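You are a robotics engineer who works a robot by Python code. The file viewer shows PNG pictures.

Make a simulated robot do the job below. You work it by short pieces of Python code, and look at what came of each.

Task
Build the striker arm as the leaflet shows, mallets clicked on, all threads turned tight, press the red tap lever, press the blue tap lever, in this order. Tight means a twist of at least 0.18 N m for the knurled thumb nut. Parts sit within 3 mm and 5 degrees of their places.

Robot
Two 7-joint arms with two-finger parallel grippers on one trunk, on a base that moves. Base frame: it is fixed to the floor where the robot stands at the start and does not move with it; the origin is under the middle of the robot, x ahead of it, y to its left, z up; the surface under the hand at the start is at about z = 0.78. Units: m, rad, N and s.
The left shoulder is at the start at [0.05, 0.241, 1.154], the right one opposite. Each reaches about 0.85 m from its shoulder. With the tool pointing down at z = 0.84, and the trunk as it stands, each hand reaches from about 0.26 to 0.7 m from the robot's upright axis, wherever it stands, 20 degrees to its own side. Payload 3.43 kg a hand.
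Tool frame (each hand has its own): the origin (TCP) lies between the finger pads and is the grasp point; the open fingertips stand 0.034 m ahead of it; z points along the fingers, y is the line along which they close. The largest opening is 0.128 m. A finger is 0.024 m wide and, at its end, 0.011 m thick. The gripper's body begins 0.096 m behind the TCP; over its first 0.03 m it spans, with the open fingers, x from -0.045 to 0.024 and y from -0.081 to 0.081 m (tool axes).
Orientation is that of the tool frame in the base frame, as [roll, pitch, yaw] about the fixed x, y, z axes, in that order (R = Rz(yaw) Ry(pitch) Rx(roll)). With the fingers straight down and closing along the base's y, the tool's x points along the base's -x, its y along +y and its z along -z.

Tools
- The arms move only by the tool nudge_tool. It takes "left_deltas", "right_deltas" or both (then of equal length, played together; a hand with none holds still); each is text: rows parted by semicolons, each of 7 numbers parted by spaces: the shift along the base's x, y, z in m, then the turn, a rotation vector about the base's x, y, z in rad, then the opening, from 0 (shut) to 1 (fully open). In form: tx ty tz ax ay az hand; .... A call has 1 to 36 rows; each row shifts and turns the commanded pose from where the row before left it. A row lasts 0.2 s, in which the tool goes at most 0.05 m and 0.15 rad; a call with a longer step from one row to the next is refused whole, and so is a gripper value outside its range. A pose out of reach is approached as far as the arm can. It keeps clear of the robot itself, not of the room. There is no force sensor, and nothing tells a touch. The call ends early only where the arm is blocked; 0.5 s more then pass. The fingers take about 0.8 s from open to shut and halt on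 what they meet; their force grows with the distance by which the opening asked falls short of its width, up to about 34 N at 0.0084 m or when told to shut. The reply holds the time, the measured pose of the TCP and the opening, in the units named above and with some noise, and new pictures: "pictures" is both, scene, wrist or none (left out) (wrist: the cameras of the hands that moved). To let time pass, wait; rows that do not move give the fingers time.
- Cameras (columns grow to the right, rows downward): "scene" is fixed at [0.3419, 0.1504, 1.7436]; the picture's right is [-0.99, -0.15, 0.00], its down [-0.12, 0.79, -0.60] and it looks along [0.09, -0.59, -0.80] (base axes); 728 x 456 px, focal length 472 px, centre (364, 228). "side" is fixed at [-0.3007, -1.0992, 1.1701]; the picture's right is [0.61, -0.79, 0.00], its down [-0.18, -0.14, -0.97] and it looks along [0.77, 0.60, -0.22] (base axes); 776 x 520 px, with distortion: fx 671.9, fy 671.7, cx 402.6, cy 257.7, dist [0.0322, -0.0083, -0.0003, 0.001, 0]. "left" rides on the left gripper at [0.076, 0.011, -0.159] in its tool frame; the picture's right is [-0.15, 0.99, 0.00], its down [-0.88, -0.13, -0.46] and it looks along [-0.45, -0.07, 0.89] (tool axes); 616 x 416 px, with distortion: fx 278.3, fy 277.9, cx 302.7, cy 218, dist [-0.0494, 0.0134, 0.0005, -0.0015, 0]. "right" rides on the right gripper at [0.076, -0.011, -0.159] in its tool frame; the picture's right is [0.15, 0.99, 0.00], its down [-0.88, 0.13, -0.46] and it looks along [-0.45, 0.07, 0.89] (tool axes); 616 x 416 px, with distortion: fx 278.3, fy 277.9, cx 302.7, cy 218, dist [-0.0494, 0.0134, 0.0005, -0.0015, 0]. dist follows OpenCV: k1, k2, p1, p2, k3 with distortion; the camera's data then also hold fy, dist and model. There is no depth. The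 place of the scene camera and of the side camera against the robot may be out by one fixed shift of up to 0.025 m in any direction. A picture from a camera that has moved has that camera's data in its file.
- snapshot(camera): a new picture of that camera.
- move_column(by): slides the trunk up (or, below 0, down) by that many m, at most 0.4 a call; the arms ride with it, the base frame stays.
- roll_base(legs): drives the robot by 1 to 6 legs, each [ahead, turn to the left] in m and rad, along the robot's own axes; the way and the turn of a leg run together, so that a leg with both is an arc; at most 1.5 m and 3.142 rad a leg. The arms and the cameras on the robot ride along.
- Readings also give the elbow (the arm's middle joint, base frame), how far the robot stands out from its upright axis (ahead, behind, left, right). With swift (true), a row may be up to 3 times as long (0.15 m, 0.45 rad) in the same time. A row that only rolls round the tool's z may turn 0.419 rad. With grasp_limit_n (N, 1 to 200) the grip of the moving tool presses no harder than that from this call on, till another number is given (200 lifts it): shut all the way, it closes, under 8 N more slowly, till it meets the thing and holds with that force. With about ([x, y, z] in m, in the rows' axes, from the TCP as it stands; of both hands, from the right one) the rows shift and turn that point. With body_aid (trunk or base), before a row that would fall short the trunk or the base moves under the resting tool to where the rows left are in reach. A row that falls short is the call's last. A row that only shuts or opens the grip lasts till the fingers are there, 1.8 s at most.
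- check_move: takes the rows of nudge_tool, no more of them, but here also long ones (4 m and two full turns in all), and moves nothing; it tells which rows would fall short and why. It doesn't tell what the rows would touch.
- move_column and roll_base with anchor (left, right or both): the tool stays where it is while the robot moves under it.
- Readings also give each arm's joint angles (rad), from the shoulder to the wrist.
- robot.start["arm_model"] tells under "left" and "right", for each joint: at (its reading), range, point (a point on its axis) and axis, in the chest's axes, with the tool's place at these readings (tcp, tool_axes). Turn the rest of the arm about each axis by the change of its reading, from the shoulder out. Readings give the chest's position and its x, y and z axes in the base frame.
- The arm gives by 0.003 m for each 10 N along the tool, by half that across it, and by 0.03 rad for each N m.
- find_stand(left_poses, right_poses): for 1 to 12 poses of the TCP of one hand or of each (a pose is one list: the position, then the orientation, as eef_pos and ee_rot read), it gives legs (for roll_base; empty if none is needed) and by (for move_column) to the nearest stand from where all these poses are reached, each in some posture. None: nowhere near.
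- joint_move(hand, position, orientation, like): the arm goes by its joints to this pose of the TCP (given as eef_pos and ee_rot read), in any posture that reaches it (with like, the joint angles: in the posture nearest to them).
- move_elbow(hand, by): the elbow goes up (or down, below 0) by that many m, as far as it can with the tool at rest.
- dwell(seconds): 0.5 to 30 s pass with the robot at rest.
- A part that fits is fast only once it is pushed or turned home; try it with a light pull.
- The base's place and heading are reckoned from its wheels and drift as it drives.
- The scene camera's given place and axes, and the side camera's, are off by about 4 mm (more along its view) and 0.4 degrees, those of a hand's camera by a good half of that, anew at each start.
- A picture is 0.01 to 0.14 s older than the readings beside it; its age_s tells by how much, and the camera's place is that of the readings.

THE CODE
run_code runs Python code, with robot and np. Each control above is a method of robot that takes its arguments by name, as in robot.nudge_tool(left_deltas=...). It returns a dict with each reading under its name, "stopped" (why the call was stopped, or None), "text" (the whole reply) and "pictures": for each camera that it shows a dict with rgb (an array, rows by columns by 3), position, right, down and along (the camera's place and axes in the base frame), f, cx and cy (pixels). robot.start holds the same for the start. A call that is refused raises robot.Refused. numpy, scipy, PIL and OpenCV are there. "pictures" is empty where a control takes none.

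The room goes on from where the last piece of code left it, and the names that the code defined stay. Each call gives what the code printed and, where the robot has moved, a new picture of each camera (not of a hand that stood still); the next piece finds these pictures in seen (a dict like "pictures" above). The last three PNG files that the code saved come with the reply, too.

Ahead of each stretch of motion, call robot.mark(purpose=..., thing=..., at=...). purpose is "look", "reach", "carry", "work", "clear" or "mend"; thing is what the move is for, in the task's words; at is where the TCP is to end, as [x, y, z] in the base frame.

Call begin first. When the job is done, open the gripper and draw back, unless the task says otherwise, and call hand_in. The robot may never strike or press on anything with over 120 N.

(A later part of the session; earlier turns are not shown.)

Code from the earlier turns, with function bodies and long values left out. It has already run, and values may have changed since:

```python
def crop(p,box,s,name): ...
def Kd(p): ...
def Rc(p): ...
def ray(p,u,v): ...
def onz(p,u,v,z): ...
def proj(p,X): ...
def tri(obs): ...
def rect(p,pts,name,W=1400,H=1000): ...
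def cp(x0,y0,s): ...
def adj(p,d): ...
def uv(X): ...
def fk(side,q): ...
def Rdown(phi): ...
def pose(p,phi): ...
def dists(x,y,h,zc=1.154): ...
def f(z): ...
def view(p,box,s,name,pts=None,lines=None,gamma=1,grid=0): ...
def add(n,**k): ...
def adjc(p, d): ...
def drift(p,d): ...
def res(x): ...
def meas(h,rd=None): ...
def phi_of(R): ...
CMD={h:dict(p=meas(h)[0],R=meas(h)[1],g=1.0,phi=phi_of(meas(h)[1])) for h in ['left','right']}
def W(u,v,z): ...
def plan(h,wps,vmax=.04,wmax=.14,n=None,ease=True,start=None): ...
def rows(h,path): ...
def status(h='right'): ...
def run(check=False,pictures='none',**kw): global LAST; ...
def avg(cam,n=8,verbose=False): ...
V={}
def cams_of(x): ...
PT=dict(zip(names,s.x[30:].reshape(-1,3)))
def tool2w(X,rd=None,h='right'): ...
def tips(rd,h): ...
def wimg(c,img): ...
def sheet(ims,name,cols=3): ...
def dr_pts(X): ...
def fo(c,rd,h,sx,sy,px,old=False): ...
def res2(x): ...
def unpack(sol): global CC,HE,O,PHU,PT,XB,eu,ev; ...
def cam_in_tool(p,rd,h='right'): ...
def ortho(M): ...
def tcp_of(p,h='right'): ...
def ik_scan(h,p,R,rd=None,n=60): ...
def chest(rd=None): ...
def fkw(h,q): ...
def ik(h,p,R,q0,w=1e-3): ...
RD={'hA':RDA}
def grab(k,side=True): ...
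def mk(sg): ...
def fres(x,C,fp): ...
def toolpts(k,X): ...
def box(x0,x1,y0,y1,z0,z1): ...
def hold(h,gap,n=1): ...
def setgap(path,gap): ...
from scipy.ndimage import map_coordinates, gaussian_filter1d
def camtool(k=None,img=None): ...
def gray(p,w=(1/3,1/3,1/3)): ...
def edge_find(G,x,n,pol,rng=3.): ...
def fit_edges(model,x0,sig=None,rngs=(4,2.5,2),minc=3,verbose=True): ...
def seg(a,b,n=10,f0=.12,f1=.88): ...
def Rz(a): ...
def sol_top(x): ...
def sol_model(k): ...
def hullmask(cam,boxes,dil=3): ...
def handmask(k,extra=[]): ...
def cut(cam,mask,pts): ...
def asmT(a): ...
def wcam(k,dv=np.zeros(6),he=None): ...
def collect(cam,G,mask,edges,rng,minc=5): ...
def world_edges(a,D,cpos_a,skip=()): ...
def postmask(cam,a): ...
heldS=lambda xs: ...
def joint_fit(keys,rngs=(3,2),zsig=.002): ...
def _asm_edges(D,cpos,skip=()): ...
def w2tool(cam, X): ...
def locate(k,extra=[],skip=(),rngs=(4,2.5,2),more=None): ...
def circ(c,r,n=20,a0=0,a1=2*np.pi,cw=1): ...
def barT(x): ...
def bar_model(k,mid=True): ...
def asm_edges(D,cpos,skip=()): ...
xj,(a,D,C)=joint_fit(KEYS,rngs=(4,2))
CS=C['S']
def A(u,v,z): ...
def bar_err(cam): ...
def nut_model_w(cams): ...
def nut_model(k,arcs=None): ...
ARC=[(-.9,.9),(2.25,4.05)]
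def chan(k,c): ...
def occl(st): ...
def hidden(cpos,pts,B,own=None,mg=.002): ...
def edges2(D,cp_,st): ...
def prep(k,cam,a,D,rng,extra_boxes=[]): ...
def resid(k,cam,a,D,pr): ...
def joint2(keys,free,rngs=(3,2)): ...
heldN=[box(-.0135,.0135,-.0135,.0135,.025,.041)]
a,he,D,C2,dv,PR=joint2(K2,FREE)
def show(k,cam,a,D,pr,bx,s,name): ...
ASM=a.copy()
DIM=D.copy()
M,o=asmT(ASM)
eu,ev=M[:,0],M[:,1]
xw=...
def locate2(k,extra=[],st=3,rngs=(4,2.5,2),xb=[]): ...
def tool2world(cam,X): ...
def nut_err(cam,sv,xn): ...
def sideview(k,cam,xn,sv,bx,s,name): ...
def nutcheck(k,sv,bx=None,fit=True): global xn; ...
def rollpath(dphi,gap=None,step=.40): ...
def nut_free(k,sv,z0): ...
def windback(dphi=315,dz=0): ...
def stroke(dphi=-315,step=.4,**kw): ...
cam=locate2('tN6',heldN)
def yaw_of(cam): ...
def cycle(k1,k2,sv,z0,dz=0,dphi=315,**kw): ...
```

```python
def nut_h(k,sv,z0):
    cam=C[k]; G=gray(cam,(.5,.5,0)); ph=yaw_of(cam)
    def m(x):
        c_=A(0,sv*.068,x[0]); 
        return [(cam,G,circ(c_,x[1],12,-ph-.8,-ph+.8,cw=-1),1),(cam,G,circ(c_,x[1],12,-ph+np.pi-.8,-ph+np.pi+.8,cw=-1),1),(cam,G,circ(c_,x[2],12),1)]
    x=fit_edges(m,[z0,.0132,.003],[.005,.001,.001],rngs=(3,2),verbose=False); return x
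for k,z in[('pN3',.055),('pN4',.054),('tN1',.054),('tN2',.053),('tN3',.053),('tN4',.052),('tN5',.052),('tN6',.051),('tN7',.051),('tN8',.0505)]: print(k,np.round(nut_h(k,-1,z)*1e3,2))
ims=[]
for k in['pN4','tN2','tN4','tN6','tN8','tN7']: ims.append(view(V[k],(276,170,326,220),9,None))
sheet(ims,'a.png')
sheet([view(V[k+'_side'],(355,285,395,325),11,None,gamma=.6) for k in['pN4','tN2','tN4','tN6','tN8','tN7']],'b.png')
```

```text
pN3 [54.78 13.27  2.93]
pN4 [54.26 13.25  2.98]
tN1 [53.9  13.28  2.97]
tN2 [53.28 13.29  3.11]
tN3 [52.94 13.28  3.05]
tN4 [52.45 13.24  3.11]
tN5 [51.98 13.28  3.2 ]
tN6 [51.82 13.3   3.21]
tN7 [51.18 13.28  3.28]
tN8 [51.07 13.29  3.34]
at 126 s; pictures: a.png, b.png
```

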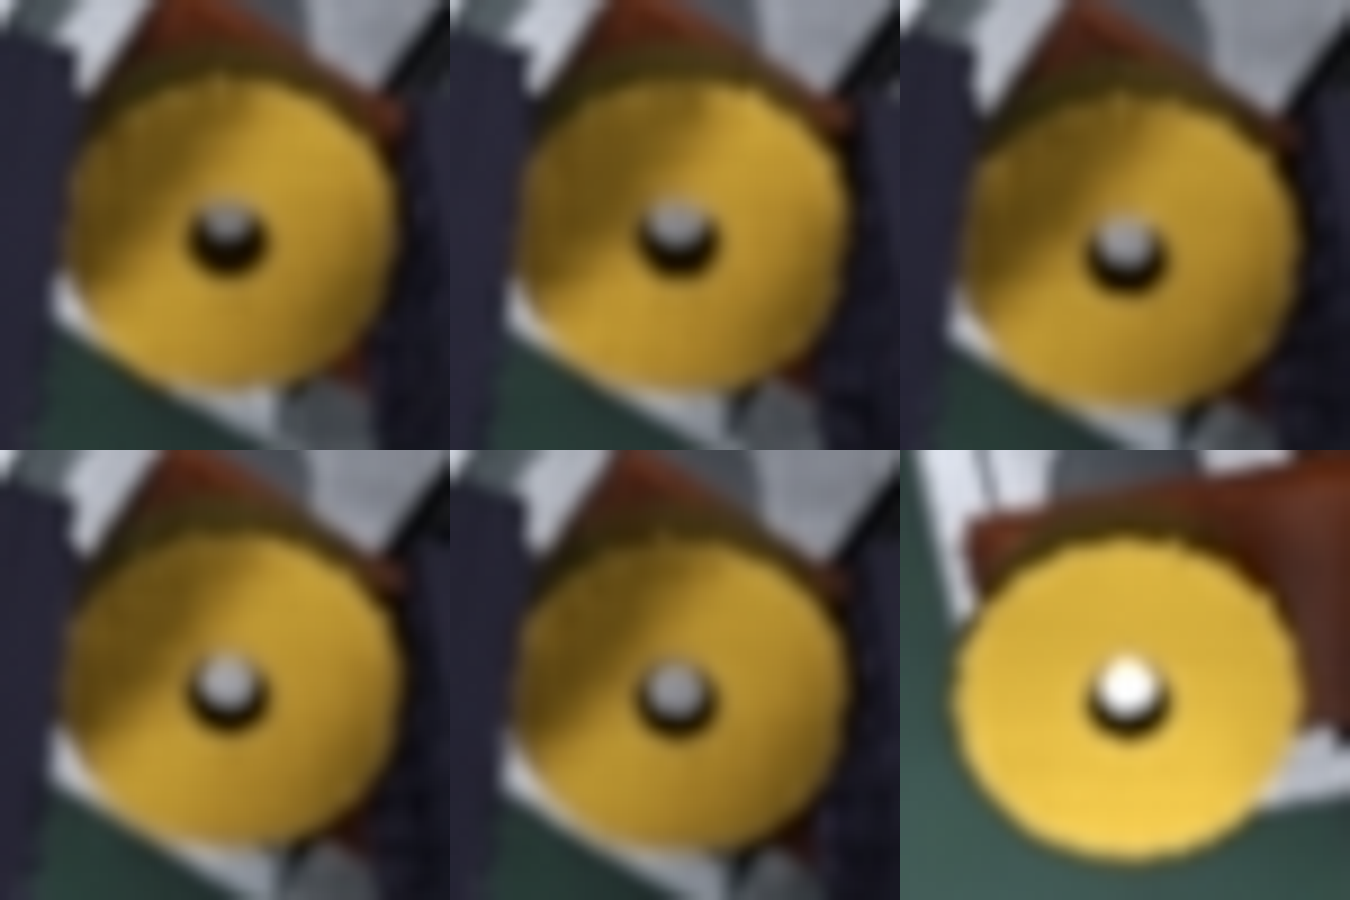

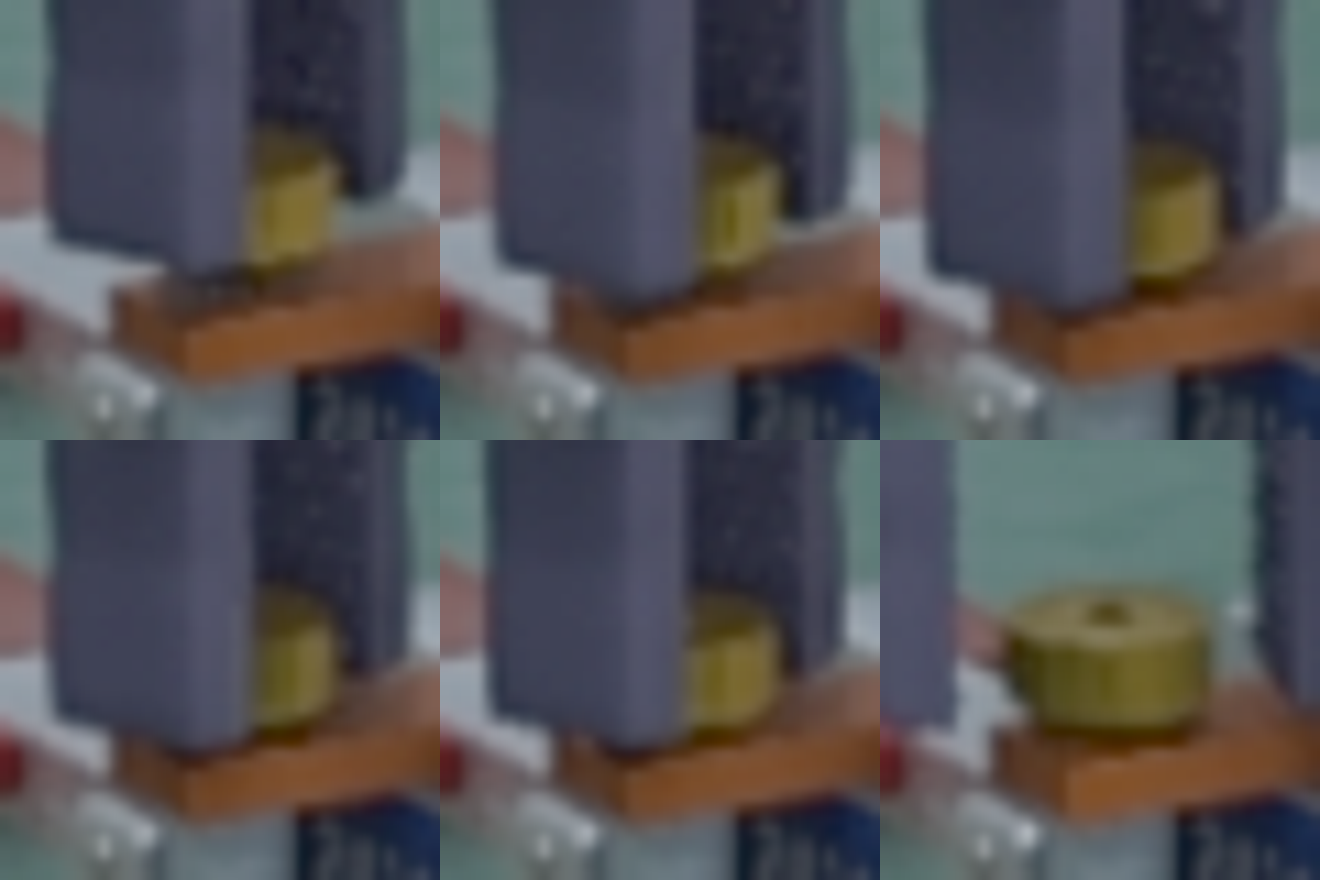

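```python
x=cycle('tN9','tN10',-1,.0503,.0006)
for k,z in[('tN9',.0503),('tN10',.050)]: print(k,np.round(nut_h(k,-1,z)*1e3,2))
sheet([view(V[k],(276,170,326,220),9,None) for k in['tN6','tN8','tN10']]+[view(V[k+'_side'],(355,285,395,325),11,None,gamma=.6) for k in['tN6','tN8','tN10']],'a.png')
```

```text
!! {"right joints allow a turn about the tool's z of": [6.109, -0.349]}
t 130.0 right pos [ 0.3913 -0.5352  0.9147] uv [-0.0012 -0.0666  0.9147] err mm [1.5 0.3 1.3] rot err [-0.0017 -0.002   0.0023] gap 0.0395 q [1.642, 0.332, -1.669, 1.761, 1.621, -1.485, -2.665] chest [-0.0188, -0.4754, 1.1563]
tN9 cam-tcp minus reading [ 0.25  1.72 -0.24] [-0.0006  0.0023  0.0005]
tN9 n 127 sd 0.25 corr [ 0.0003 -0.0006 -0.001   0.0003 -0.0001 -0.0034]
  edges (n,mean,sd): [(26, 0.06, 0.37), (11, -0.17, 0.6)]
nut top above block mm 50.49 [-0.      0.      0.0505  0.0133  0.0034] in tool [[-0.0004 -0.0011  0.0245]]
!! {"right joints allow a turn about the tool's z of": [0.175, -5.76]}
t 134.9 right pos [ 0.3909 -0.5353  0.9131] uv [-0.0015 -0.067   0.9131] err mm [ 1.1  0.2 -0.3] rot err [ 0.0009  0.0017 -0.0061] gap 0.0246 q [1.775, 0.309, -1.82, 1.761, 1.733, -1.354, 2.824] chest [-0.018, -0.4743, 1.1537]
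tN10 cam-tcp minus reading [0.05 3.37 1.04] [-0.0004 -0.0004  0.0014]
tN10 n 104 sd 0.31 corr [ 0.0001 -0.0013 -0.0013 -0.0014  0.001  -0.0023]
tcp height above block 0.07446547697444439 before 0.07500345245836271 yaw lag -0.007
tN9 [50.52 13.29  3.38]
tN10 [51.1  13.3   3.28]
at 135 s; pictures: scene, side, b.png, a.png
```

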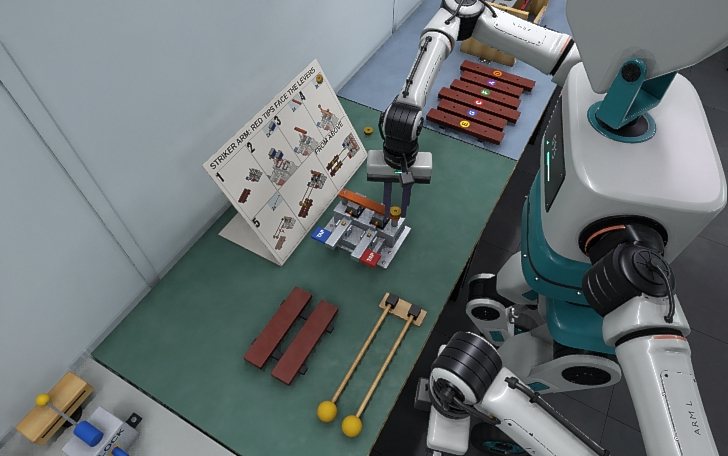

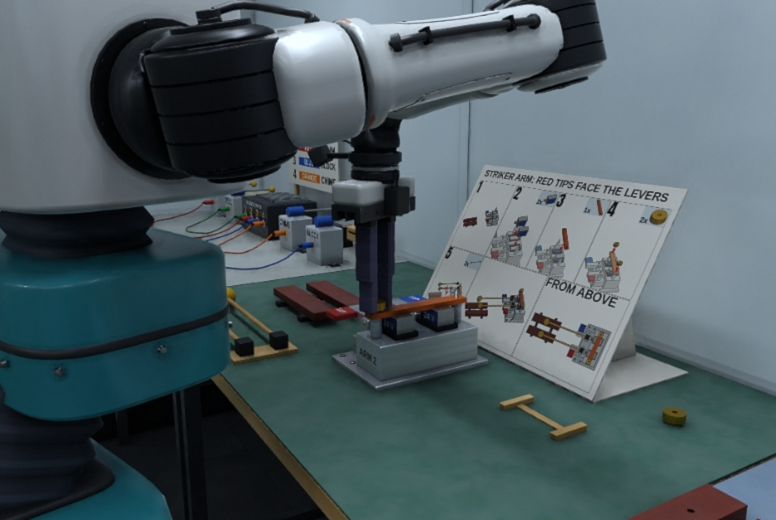

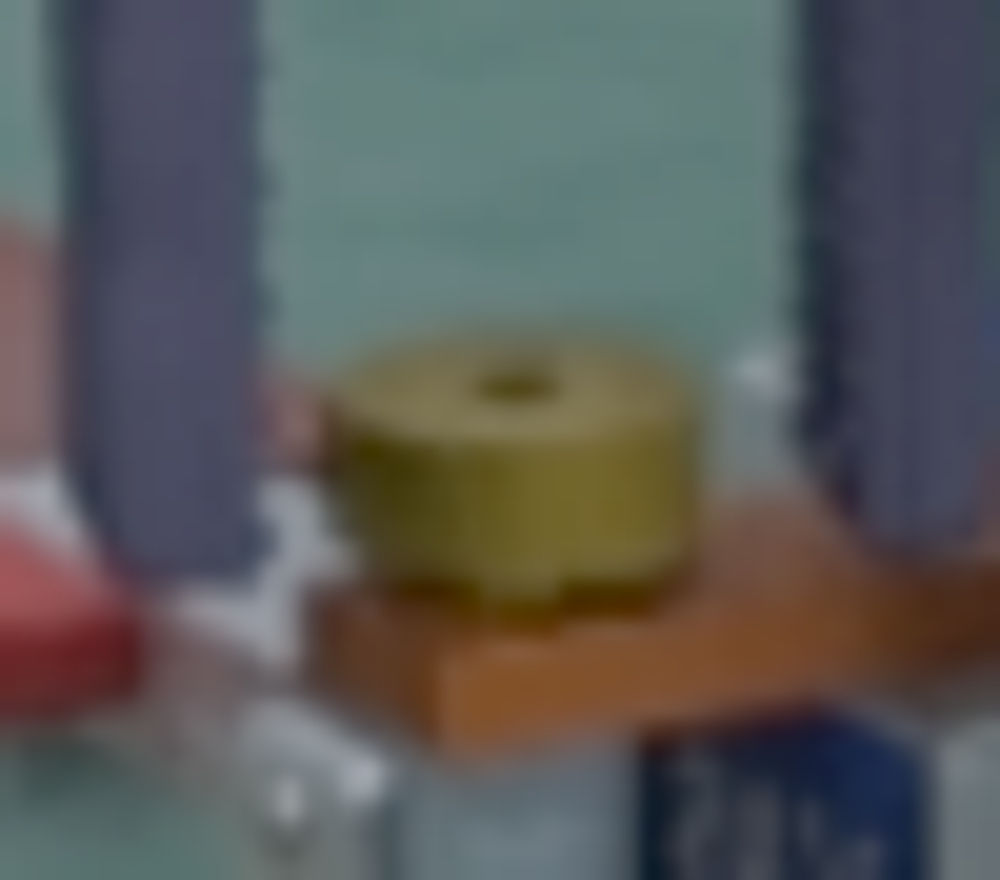

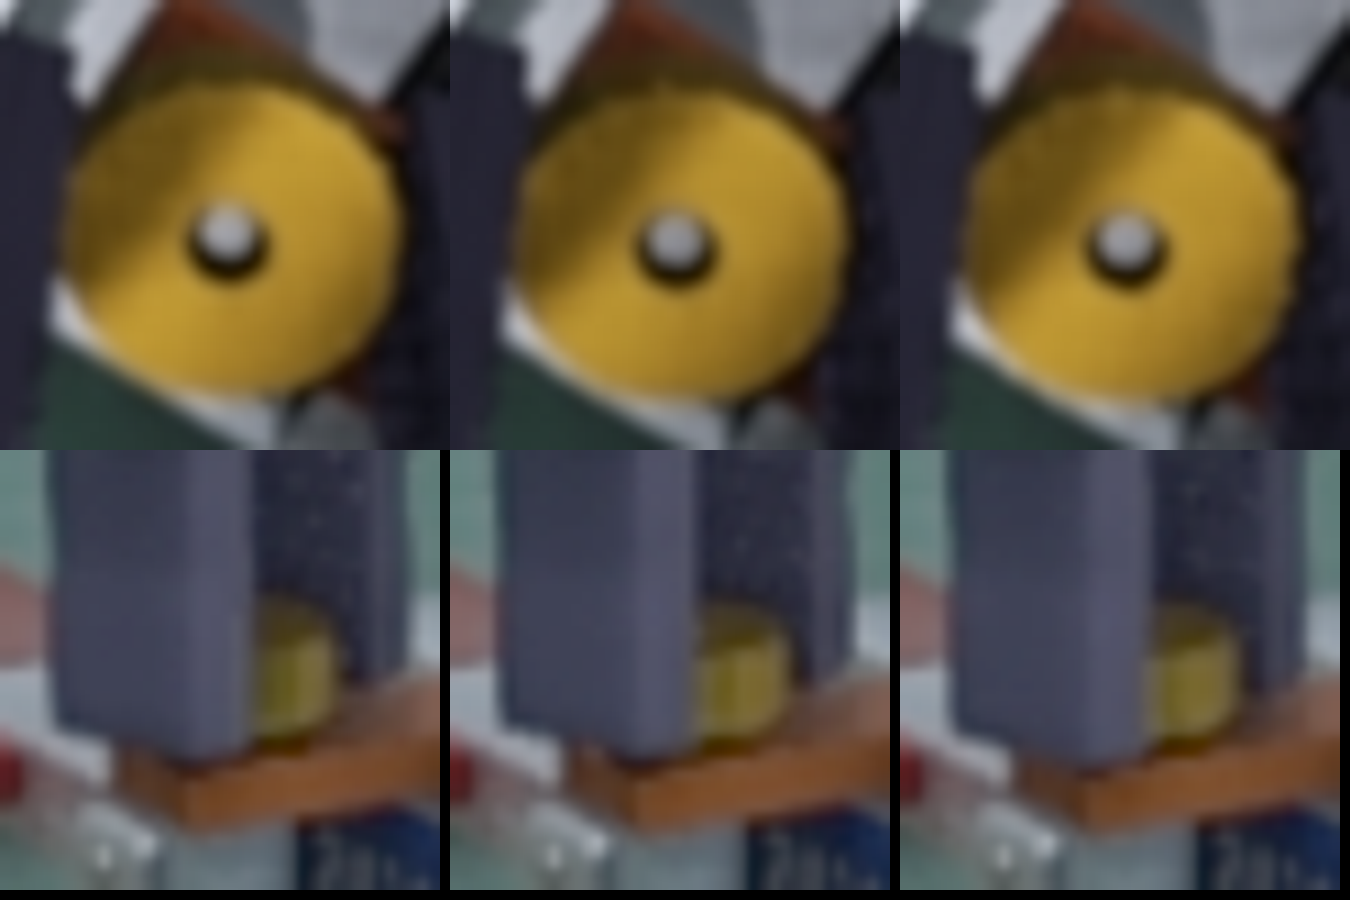

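```python
def snug(k,d=.10,n=4,**kw):
    c=CMD['right']; run(right=[(c['p'].copy(),c['phi']-np.degrees(d)*(i+1)/n,0) for i in range(n)],**kw)
    grab(k,False); cam=locate2(k,heldN); print('yaw lag',round((yaw_of(cam)-np.radians(CMD['right']['phi'])+np.pi)%(2*np.pi)-np.pi,4))
snug('tN11')
```

```text
!! {"right joints allow a turn about the tool's z of": [0.524, -5.934]}
t 136.0 right pos [ 0.3909 -0.5351  0.9131] uv [-0.0013 -0.067   0.9131] err mm [ 1.1  0.4 -0.3] rot err [0.001  0.0026 0.0099] gap 0.0241 q [1.785, 0.305, -1.838, 1.761, 1.74, -1.339, 2.909] chest [-0.0181, -0.4755, 1.1562]
tN11 cam-tcp minus reading [ 0.15  1.48 -0.53] [-0.0008 -0.001  -0.0011]
tN11 n 110 sd 0.33 corr [-0.0002  0.0004  0.0003 -0.0005  0.0007 -0.001 ]
yaw lag 0.0079
at 136 s; pictures: scene, right, side
```

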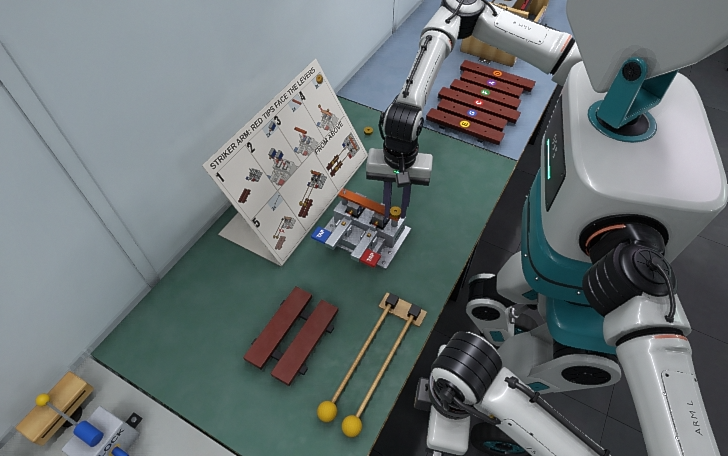

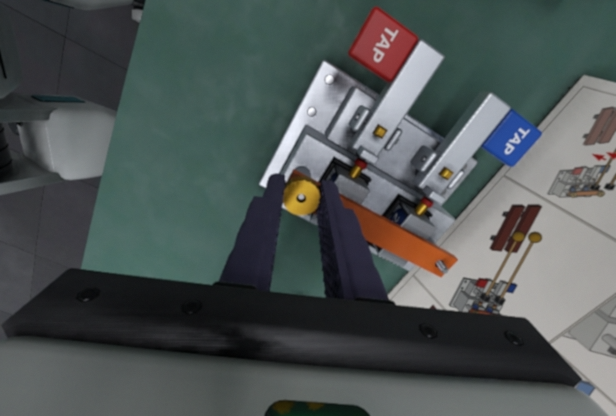

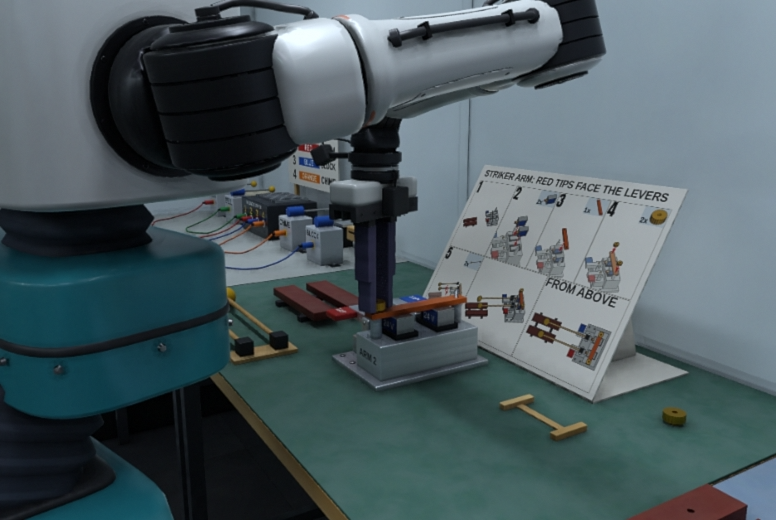

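```python
c=CMD['right']; run(check=True,right=[(c['p'].copy(),c['phi']-np.degrees(.3),0)])
snug('tN12',d=.30,n=7,grasp_limit_n=200)
print(np.round(nut_h('tN12',-1,.051)*1e3,2))
```

```text
1 rows: every row is in reach
!! {"right joints allow a turn about the tool's z of": [0.175, -6.109]}
t 137.8 right pos [ 0.3906 -0.5341  0.9132] uv [-0.0004 -0.0677  0.9132] err mm [ 0.8  1.4 -0.2] rot err [ 0.0043 -0.003   0.0099] gap 0.0248 q [2.201, 0.086, -2.316, 1.768, 2.218, -0.901, 3.004] chest [-0.0184, -0.4747, 1.1523]
tN12 cam-tcp minus reading [ 1.04  0.69 -0.19] [ 0.0002 -0.0009  0.0024]
tN12 n 122 sd 0.3 corr [-0.0001  0.0008 -0.0004 -0.0012  0.0025 -0.0036]
yaw lag 0.0087
[50.77 13.19  2.93]
at 138 s; pictures: scene, right, side
```

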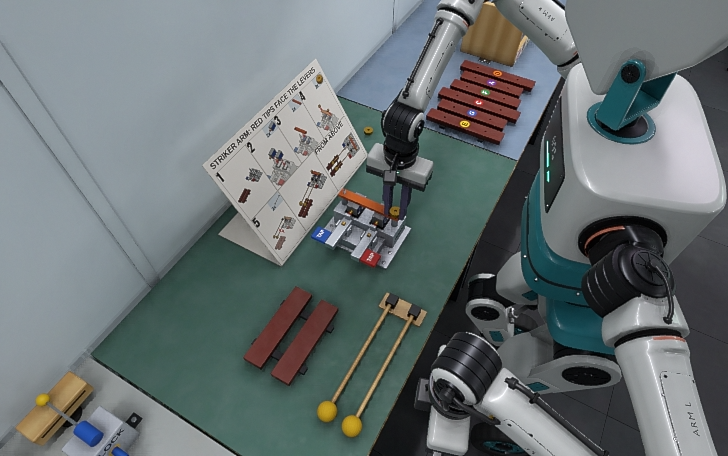

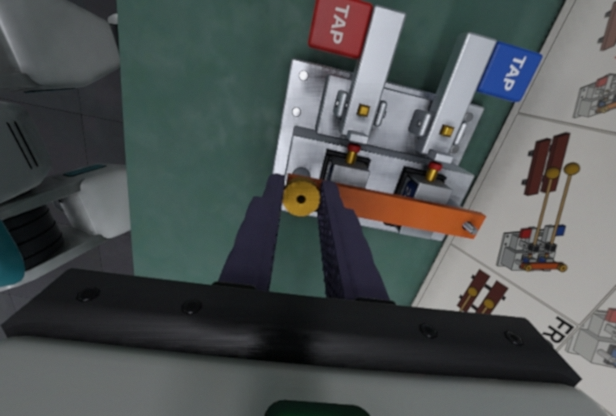

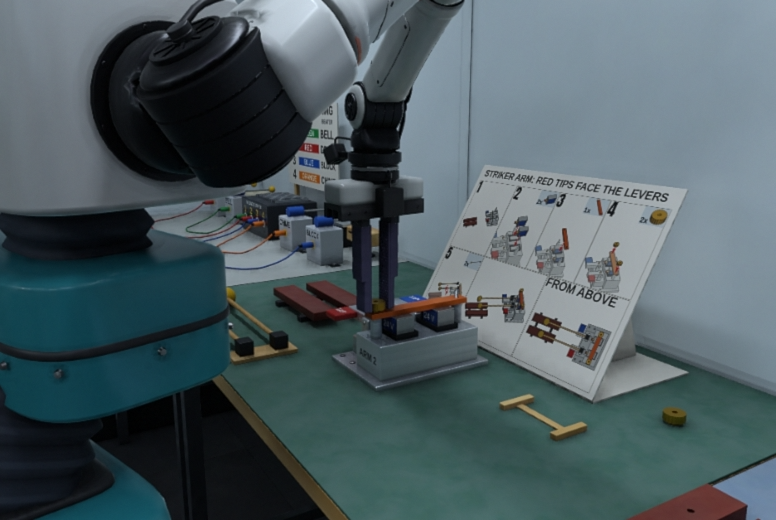

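```python
def knurl(k,c_,arcs=None,cam=None):
    cam=cam or C[k]; G=gray(cam,(.5,.5,0)); th=np.radians(np.arange(0,360,1.5)); ph=yaw_of(cam)
    d=(th-ph+np.pi)%(2*np.pi)-np.pi; sel=(np.abs(d)<1.0)|(np.abs(d)>np.pi-1.0) if arcs is None else np.ones(len(th),bool)
    th=th[sel]; out=[]
    for r_ in(.0125,.013,.0135):
        px=proj(cam,c_+np.c_[r_*np.cos(th),r_*np.sin(th),0*th]); out.append(map_coordinates(G,[px[:,1],px[:,0]],order=3))
    return th,np.mean(out,0)
def spec(th,y,Ns):
    B=np.c_[[np.cos(n*th) for n in range(0,9)]+[np.sin(n*th) for n in range(1,9)]].T
    y=y-B@np.linalg.lstsq(B,y,rcond=1e-3)[0]; return np.array([(y*np.exp(-1j*n*th)).mean()*2 for n in Ns])
Ns=np.arange(12,50)
for k in['gN1','gA1','hA']:
    s_=spec(*knurl(k,xw[:3],1),Ns); i=np.argsort(-np.abs(s_))[:4]; print(k,Ns[i],np.round(np.abs(s_[i]),2),np.round(np.angle(s_[i]),2))
for k,z in[('pN3',.0548),('pN4',.0542),('tN1',.0539),('tN2',.0533),('tN3',.053),('tN4',.0524),('tN5',.052),('tN6',.0518),('tN7',.0512),('tN8',.051),('tN9',.0505),('tN10',.051),('tN11',.051),('tN12',.0508)]:
    s_=spec(*knurl(k,A(0,-.068,z)),Ns); i=np.argsort(-np.abs(s_))[:3]; print(k,Ns[i],np.round(np.abs(s_[i]),2),np.round(np.angle(s_[i]),2))
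```

```text
gN1 [20 21 22 24] [0.93 0.85 0.72 0.59] [ 1.05  1.94 -0.77 -1.2 ]
gA1 [20 21 25 14] [4.77 2.48 1.11 1.09] [ 1.15  1.55  3.07 -2.71]
hA [20 19 21 13] [4.96 3.02 1.87 1.77] [0.87 0.67 1.53 1.28]
pN3 [20 15 22] [2.46 1.8  1.72] [-1.31 -0.65  3.07]
pN4 [22 19 13] [2.33 2.02 1.8 ] [-1.88  2.86  2.17]
tN1 [21 20 22] [2.76 2.62 1.88] [-0.22  0.51 -0.89]
tN2 [20 18 24] [2.38 2.1  1.62] [-2.13  1.68  0.04]
tN3 [20 19 14] [3.69 2.57 1.98] [-2.43 -1.93 -0.41]
tN4 [21 20 22] [2.24 2.24 2.18] [-0.72  1.48 -1.58]
tN5 [20 21 22] [3.48 2.32 1.93] [ 0.96  0.16 -0.99]
tN6 [13 14 16] [1.79 1.61 1.4 ] [-0.73 -2.26  0.37]
tN7 [20 22 21] [4.06 3.07 2.54] [-2.33  2.05  2.99]
tN8 [18 21 19] [1.71 1.69 1.65] [-2.38 -0.71  2.65]
tN9 [20 21 22] [3.66 2.28 1.95] [ 0.21 -0.69 -1.46]
tN10 [21 15 22] [2.34 2.07 1.72] [-0.63 -1.49  2.95]
tN11 [13 19 21] [3.4  3.16 2.57] [-1.09  2.19 -0.51]
tN12 [17 13 21] [3.01 2.94 2.4 ] [ 1.25  2.66 -0.08]
at 138 s; pictures: none, as the robot has not moved
```

```python
c=CMD['right']; robot.mark(purpose='clear',thing='knurled thumb nut',at=list(map(float,c['p']+[0,0,.03])))
run(right=hold('right',.044))
x=nut_free('tN13',-1,.0505)
for k in['tN12','tN13']: print(k,'yaw lag',round((yaw_of(C[k])-np.radians(CMD['right']['phi'])+np.pi)%(2*np.pi)-np.pi,4))
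for k,z in[('tN7',.0512),('tN9',.0505),('tN13',x[2])]:
    s_=spec(*knurl(k,A(0,-.068,z)),np.array([20])); print(k,np.abs(s_),np.angle(s_))
sheet([view(V[k+'_side'],(350,282,400,326),13,None,gamma=.6) for k in['tN9','tN13']]+[view(V[k],(276,170,326,220),11,None) for k in['tN9','tN13']],'a.png',2)
```

```text
!! {"right joints allow a turn about the tool's z of": [0.175, -6.109]}
t 138.4 right pos [ 0.3906 -0.5353  0.9136] uv [-0.0016 -0.0672  0.9136] err mm [0.8 0.2 0.2] rot err [ 0.0027 -0.0046 -0.0001] gap 0.0439 q [2.203, 0.087, -2.316, 1.77, 2.218, -0.901, 3.012] chest [-0.0185, -0.475, 1.1525]
tN13 cam-tcp minus reading [-1.25  1.1  -0.06] [0.0005 0.0029 0.0026]
tN13 n 118 sd 0.32 corr [ 0.0016  0.0005 -0.0003 -0.0006  0.0009 -0.0034]
  edges (n,mean,sd): [(22, -0.09, 0.4), (12, -0.0, 0.08)]
nut top above block mm 50.64 [0.     0.0002 0.0506 0.0131 0.003 ] in tool [[ 0.0001 -0.0002  0.0242]]
tN12 yaw lag 0.0087
tN13 yaw lag -0.0009
tN7 [4.0575] [-2.3283]
tN9 [3.6595] [0.2096]
tN13 [1.2361] [0.8845]
at 138 s; pictures: scene, right, side, a.png
```

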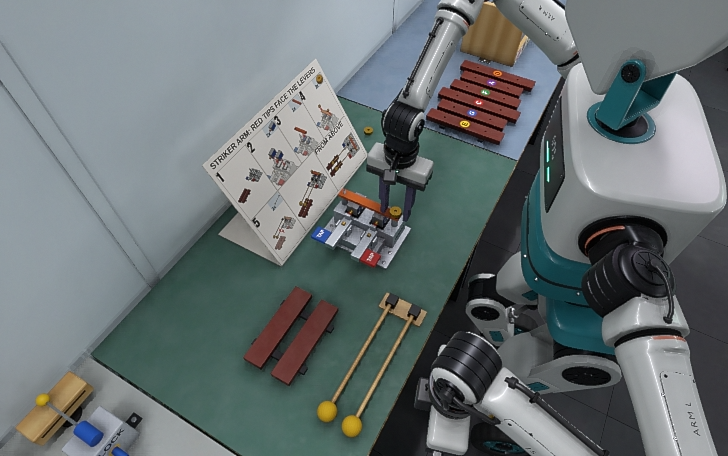

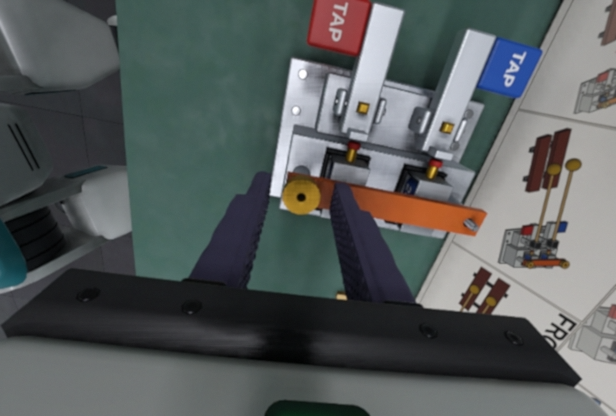

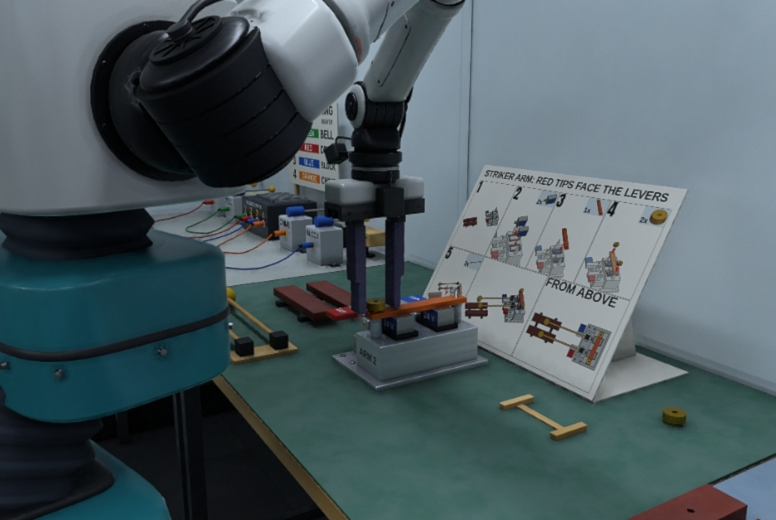

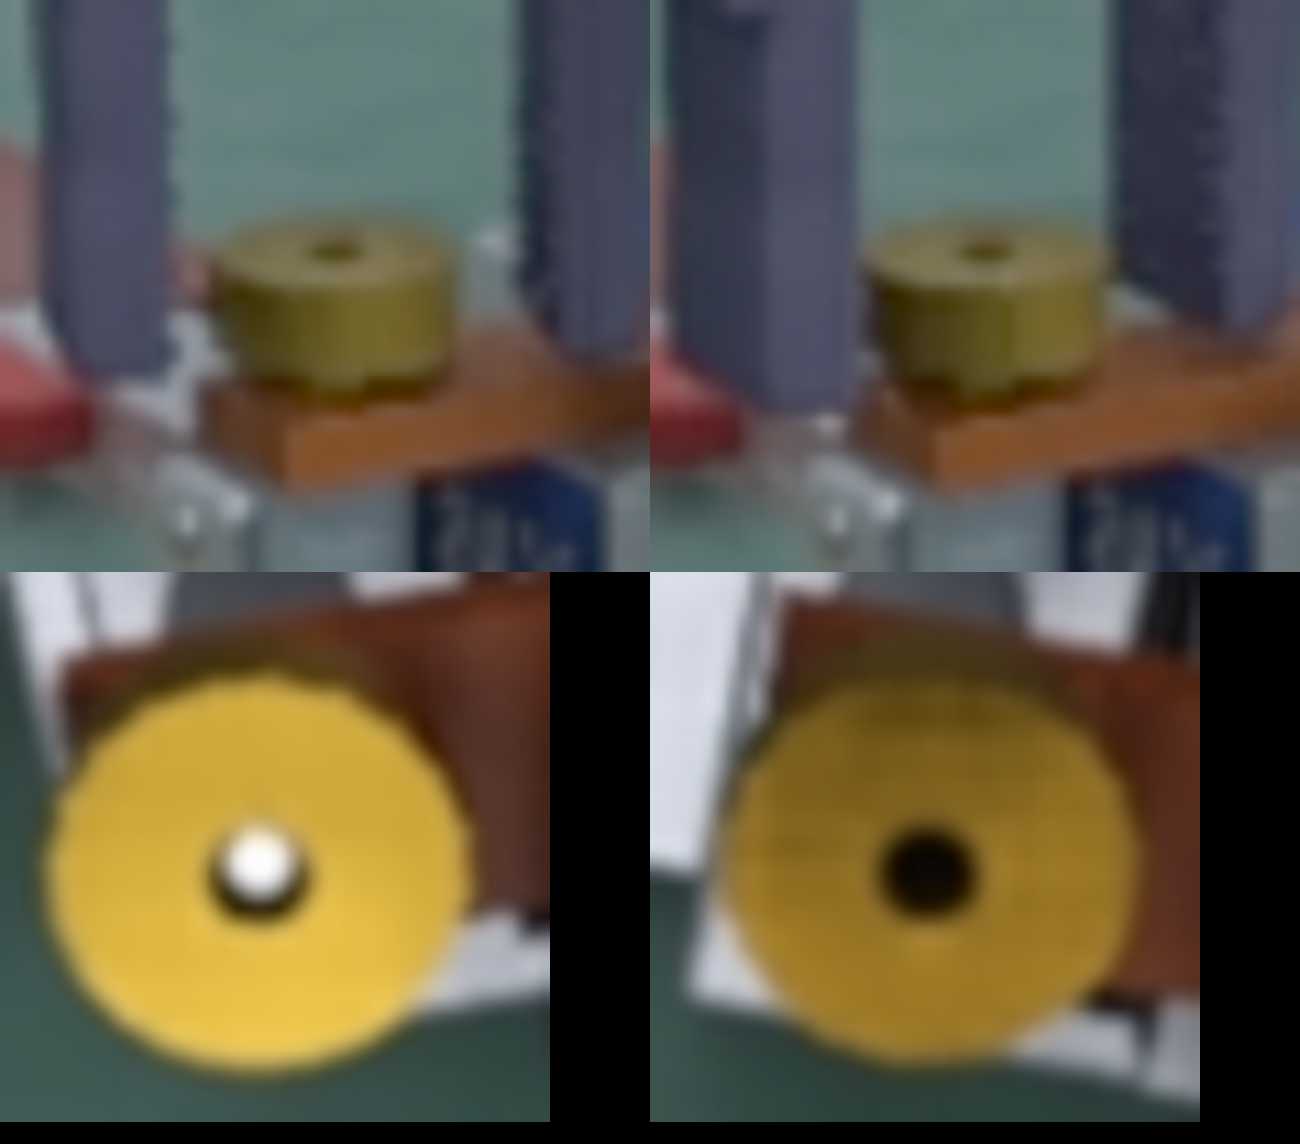

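```python
def nutB_w(cams):
    def m(x): return [e_ for k in cams for e_ in[(C[k],gray(C[k],(.5,.5,0)),circ(x[:3],.0029,12),1)]]
    return m
nB=np.r_[PT['nutB'][:2],.794]; print(uv(nB))
c=CMD['right']; p0=c['p'].copy(); hov=nB.copy(); hov[2]=.85
path=plan('right',[(p0+[0,0,.03],c['phi']+6,.044),(W(-.08,-.04,.955),c['phi']+70,.046),(W(-.26,.075,.925),225,.046),(hov+[0,0,.02]-ev*.012,252,.046),(hov,255,.046)],vmax=.03)
path=setgap(path,.044); run(check=True,right=path)
robot.mark(purpose='reach',thing='second knurled thumb nut',at=[float(nB[0]),float(nB[1]),.819])
run(right=path)
grab('gM0')
t,R=tcp_of(V['gM0']); x=fit_edges(nut_model('gM0'),np.r_[R.T@(nB-t),.0132,.003],[.01,.01,1e-5,.002,.002],rngs=(6,3,2)); print(x,t+R@x[:3])
view(camtool('gM0'),(250,130,360,220),9,'a.png',None,[e_[2] for e_ in nut_model('gM0')(x)])
view(V['gM0_side'],(350,270,490,360),9,'b.png',gamma=.7)
```

```text
[-0.304   0.1705  0.794 ]
26 rows: every row is in reach
!! {"right joints allow a turn about the tool's z of": [4.189, -1.92]}
t 144.1 right pos [ 0.5069 -0.9019  0.8491] uv [-0.3017  0.1733  0.8491] err mm [ 3.4  1.2 -0.9] rot err [ 0.0022  0.0042 -0.0004] gap 0.0439 q [1.726, 0.803, -2.101, 1.169, 1.85, -1.241, -1.093] chest [-0.0191, -0.4752, 1.1532]
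gM0 cam-tcp minus reading [-1.29  0.21  0.08] [0.0009 0.002  0.0008]
  edges (n,mean,sd): [(12, 0.01, 0.1), (12, -0.0, 0.1), (14, 0.0, 0.04)]
[0.0019 0.0017 0.0552 0.0133 0.0028] [ 0.5031 -0.9029  0.794 ]
at 144 s; pictures: scene, right, side, a.png, b.png
```

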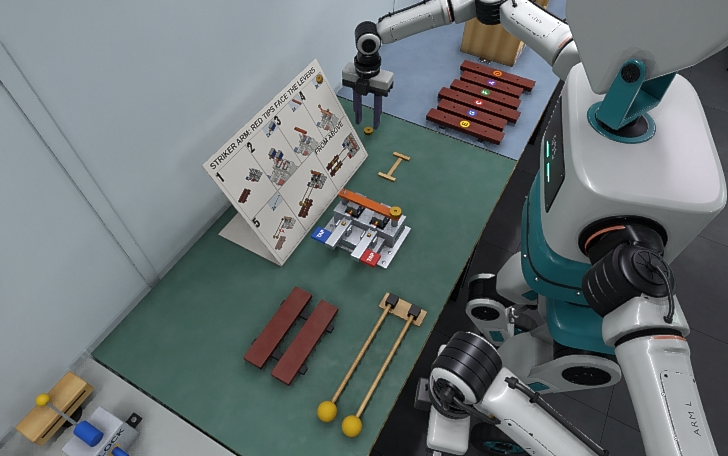

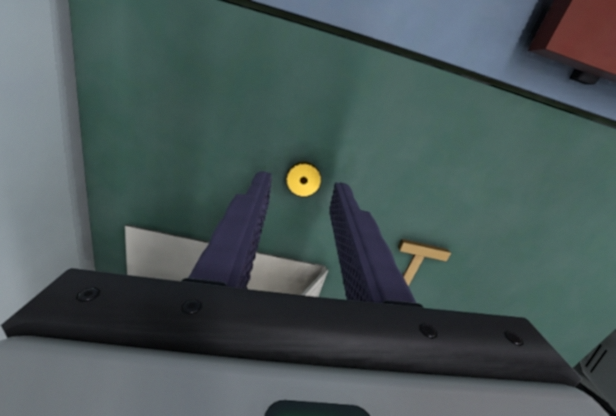

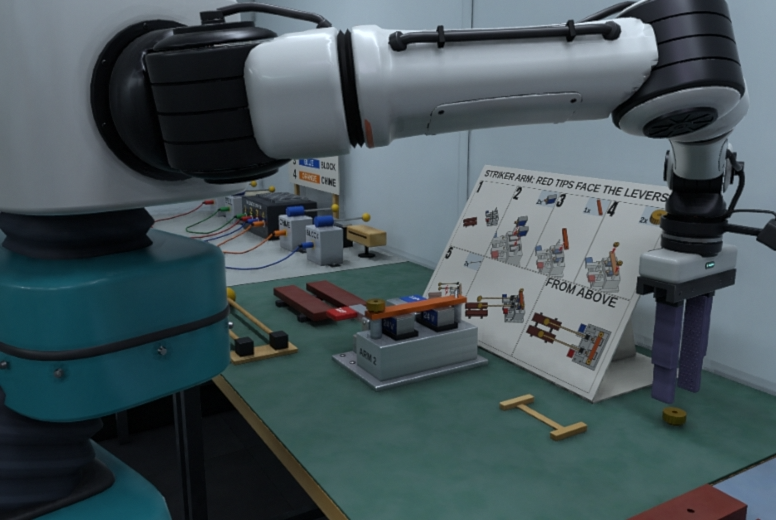

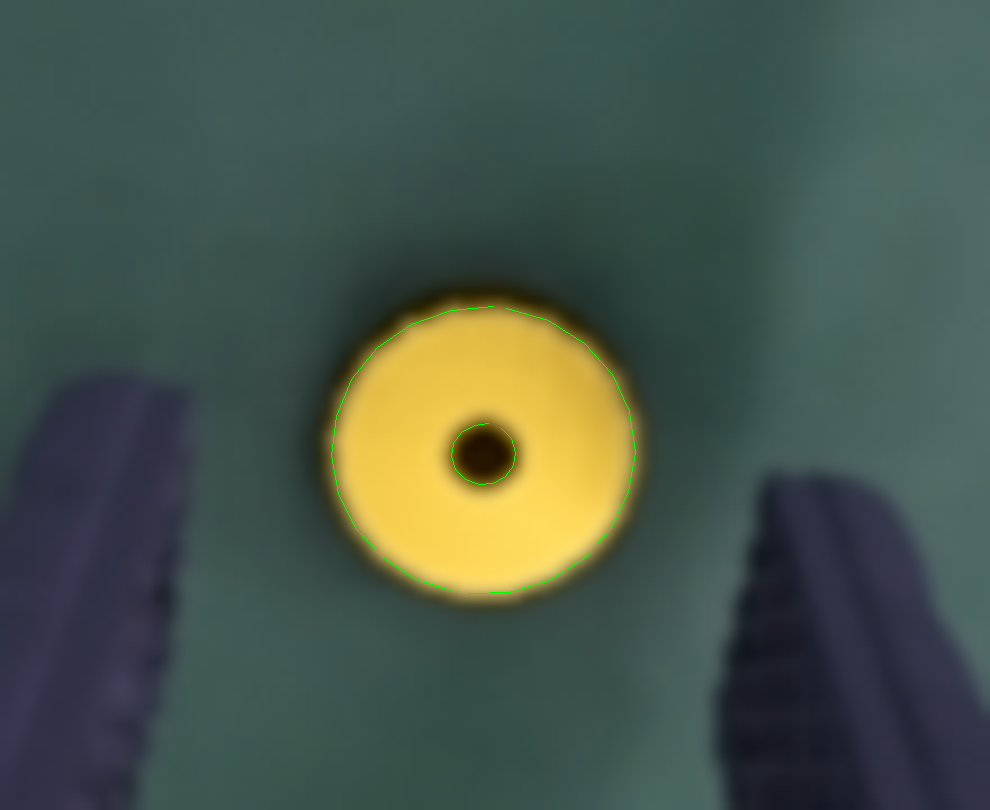

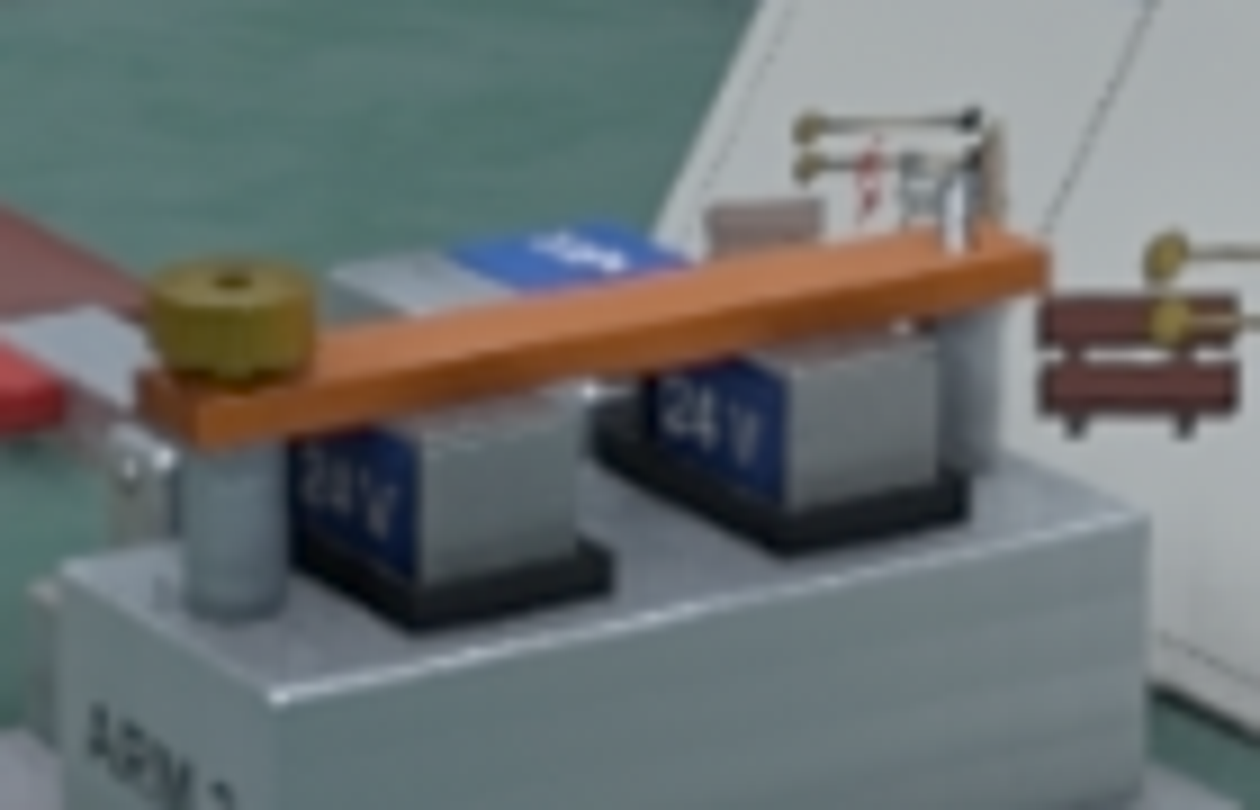

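```python
c=CMD['right']; g=np.r_[(t+R@x[:3])[:2]-[.0007,.001],.819]
run(right=plan('right',[(g,c['phi'],.044)],vmax=.007))
grab('gM1',False)
t,R=tcp_of(V['gM1']); x=fit_edges(nut_model('gM1'),np.r_[0,0,t[2]-.794,.0132,.003],[.01,.01,1e-5,.002,.002],rngs=(5,2.5,2)); print(x,t+R@x[:3])
if abs(x[0])<.001 and abs(x[1])<.002:
    run(right=hold('right',0)); grab('gM2',False)
    xn0=fit_edges(nut_model('gM2',ARC),x,[.01,.01,1e-5,.002,.002],rngs=(3,2)); print(xn0)
```

```text
!! {"right joints allow a turn about the tool's z of": [4.189, -1.92]}
t 145.7 right pos [ 0.5035 -0.9024  0.8202] uv [-0.3034  0.1703  0.8202] err mm [1.1 1.5 1.2] rot err [ 0.0016  0.0022 -0.0024] gap 0.0439 q [1.663, 0.801, -2.096, 1.162, 1.829, -1.185, -1.087] chest [-0.019, -0.4753, 1.1532]
gM1 cam-tcp minus reading [-0.52  1.02  0.07] [0.0009 0.001  0.0016]
  edges (n,mean,sd): [(12, -0.0, 0.06), (12, 0.0, 0.1), (14, 0.0, 0.05)]
[ 0.0008 -0.0012  0.0263  0.0134  0.0029] [ 0.5038 -0.9024  0.794 ]
!! {"right joints allow a turn about the tool's z of": [4.189, -1.92]}
t 146.7 right pos [ 0.5035 -0.9023  0.8205] uv [-0.3033  0.1702  0.8205] err mm [1.1 1.6 1.5] rot err [ 0.0016  0.0022 -0.0024] gap 0.0249 q [1.665, 0.801, -2.096, 1.162, 1.829, -1.185, -1.087] chest [-0.0191, -0.4752, 1.1532]
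gM2 cam-tcp minus reading [-0.53  1.02 -0.03] [0.0009 0.001  0.0017]
  edges (n,mean,sd): [(12, -0.01, 0.14), (12, 0.01, 0.07), (14, -0.0, 0.06)]
[0.001  0.0001 0.0263 0.0133 0.0029]
at 147 s; pictures: scene, right, side
```

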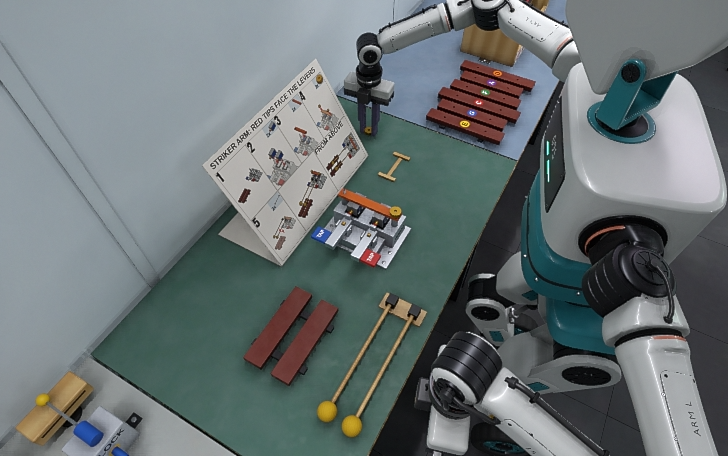

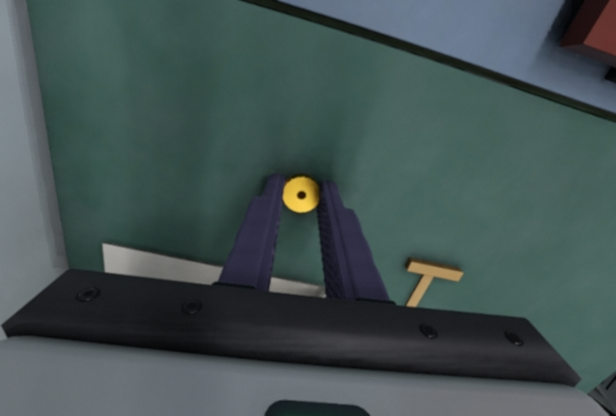

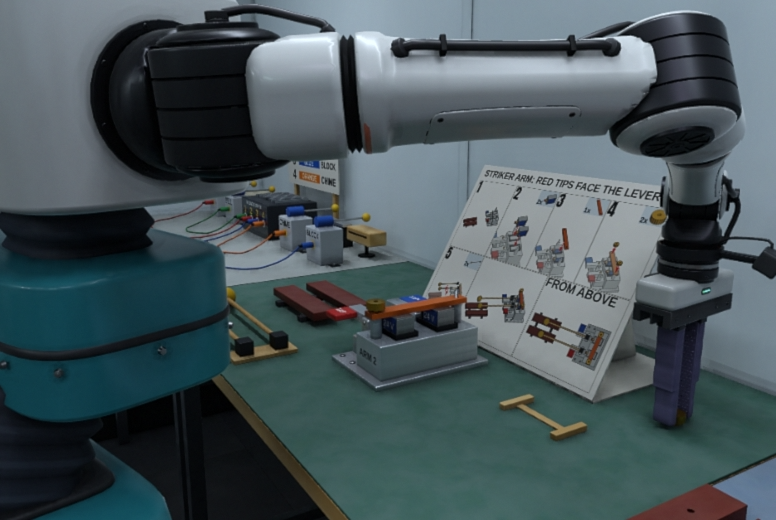

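```python
c=CMD['right']; p0=c['p'].copy(); PH1=388
tgt=W(0,.068,.936)-Rdown(PH1)@[.001,0,0]-[.0005,.0012,0]
robot.mark(purpose='carry',thing='second knurled thumb nut',at=list(map(float,W(0,.068,.92))))
path=plan('right',[(p0+[0,0,.04]-ev*.005,c['phi'],0),(W(-.275,.075,.92),c['phi']+20,0),(W(-.12,.055,.95),c['phi']+75,0),(W(-.012,.066,.95),PH1-12,0),(tgt,PH1,0)],vmax=.03)
run(check=True,right=path+[(W(0,.068,.914),PH1+4,0),(W(0,.068,.914),PH1-100,0),(W(0,.068,.914),PH1-210,0),(W(0,.068,.914),PH1-320,0)])
run(right=path)
e=nutcheck('pM0',1); show('pM0',C['pM0'],ASM,DIM,PR['pM0'],(130,10,400,260),5,'b.png')
```

```text
25 rows: every row is in reach
!! {"right joints allow a turn about the tool's z of": [5.934, -0.175]}
t 151.3 right pos [ 0.5172 -0.583   0.935 ] uv [-0.0005  0.0681  0.935 ] err mm [ 1.3  1.2 -1. ] rot err [-0.0036 -0.0008 -0.0027] gap 0.0249 q [1.765, 0.25, -1.827, 1.236, 1.817, -1.443, -2.756] chest [-0.018, -0.4748, 1.1513]
pM0 cam-tcp minus reading [-1.41 -0.97  0.47] [0.001  0.0017 0.0004]
pM0 n 112 sd 0.26 corr [ 0.0002  0.0016 -0.     -0.0004  0.0002 -0.0023]
  edges (n,mean,sd): [(9, -0.08, 0.51), (6, -0.05, 0.13), (14, 0.04, 0.33)]
nut in hand [0.0008 0.0001 0.0263 0.013  0.0029]
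stud tip minus nut bottom (u,v,z) mm [-0.24  0.74 -8.75] tilt [-0.0031  0.0001 -1.    ]
at 151 s; pictures: scene, right, side, a.png, b.png
```

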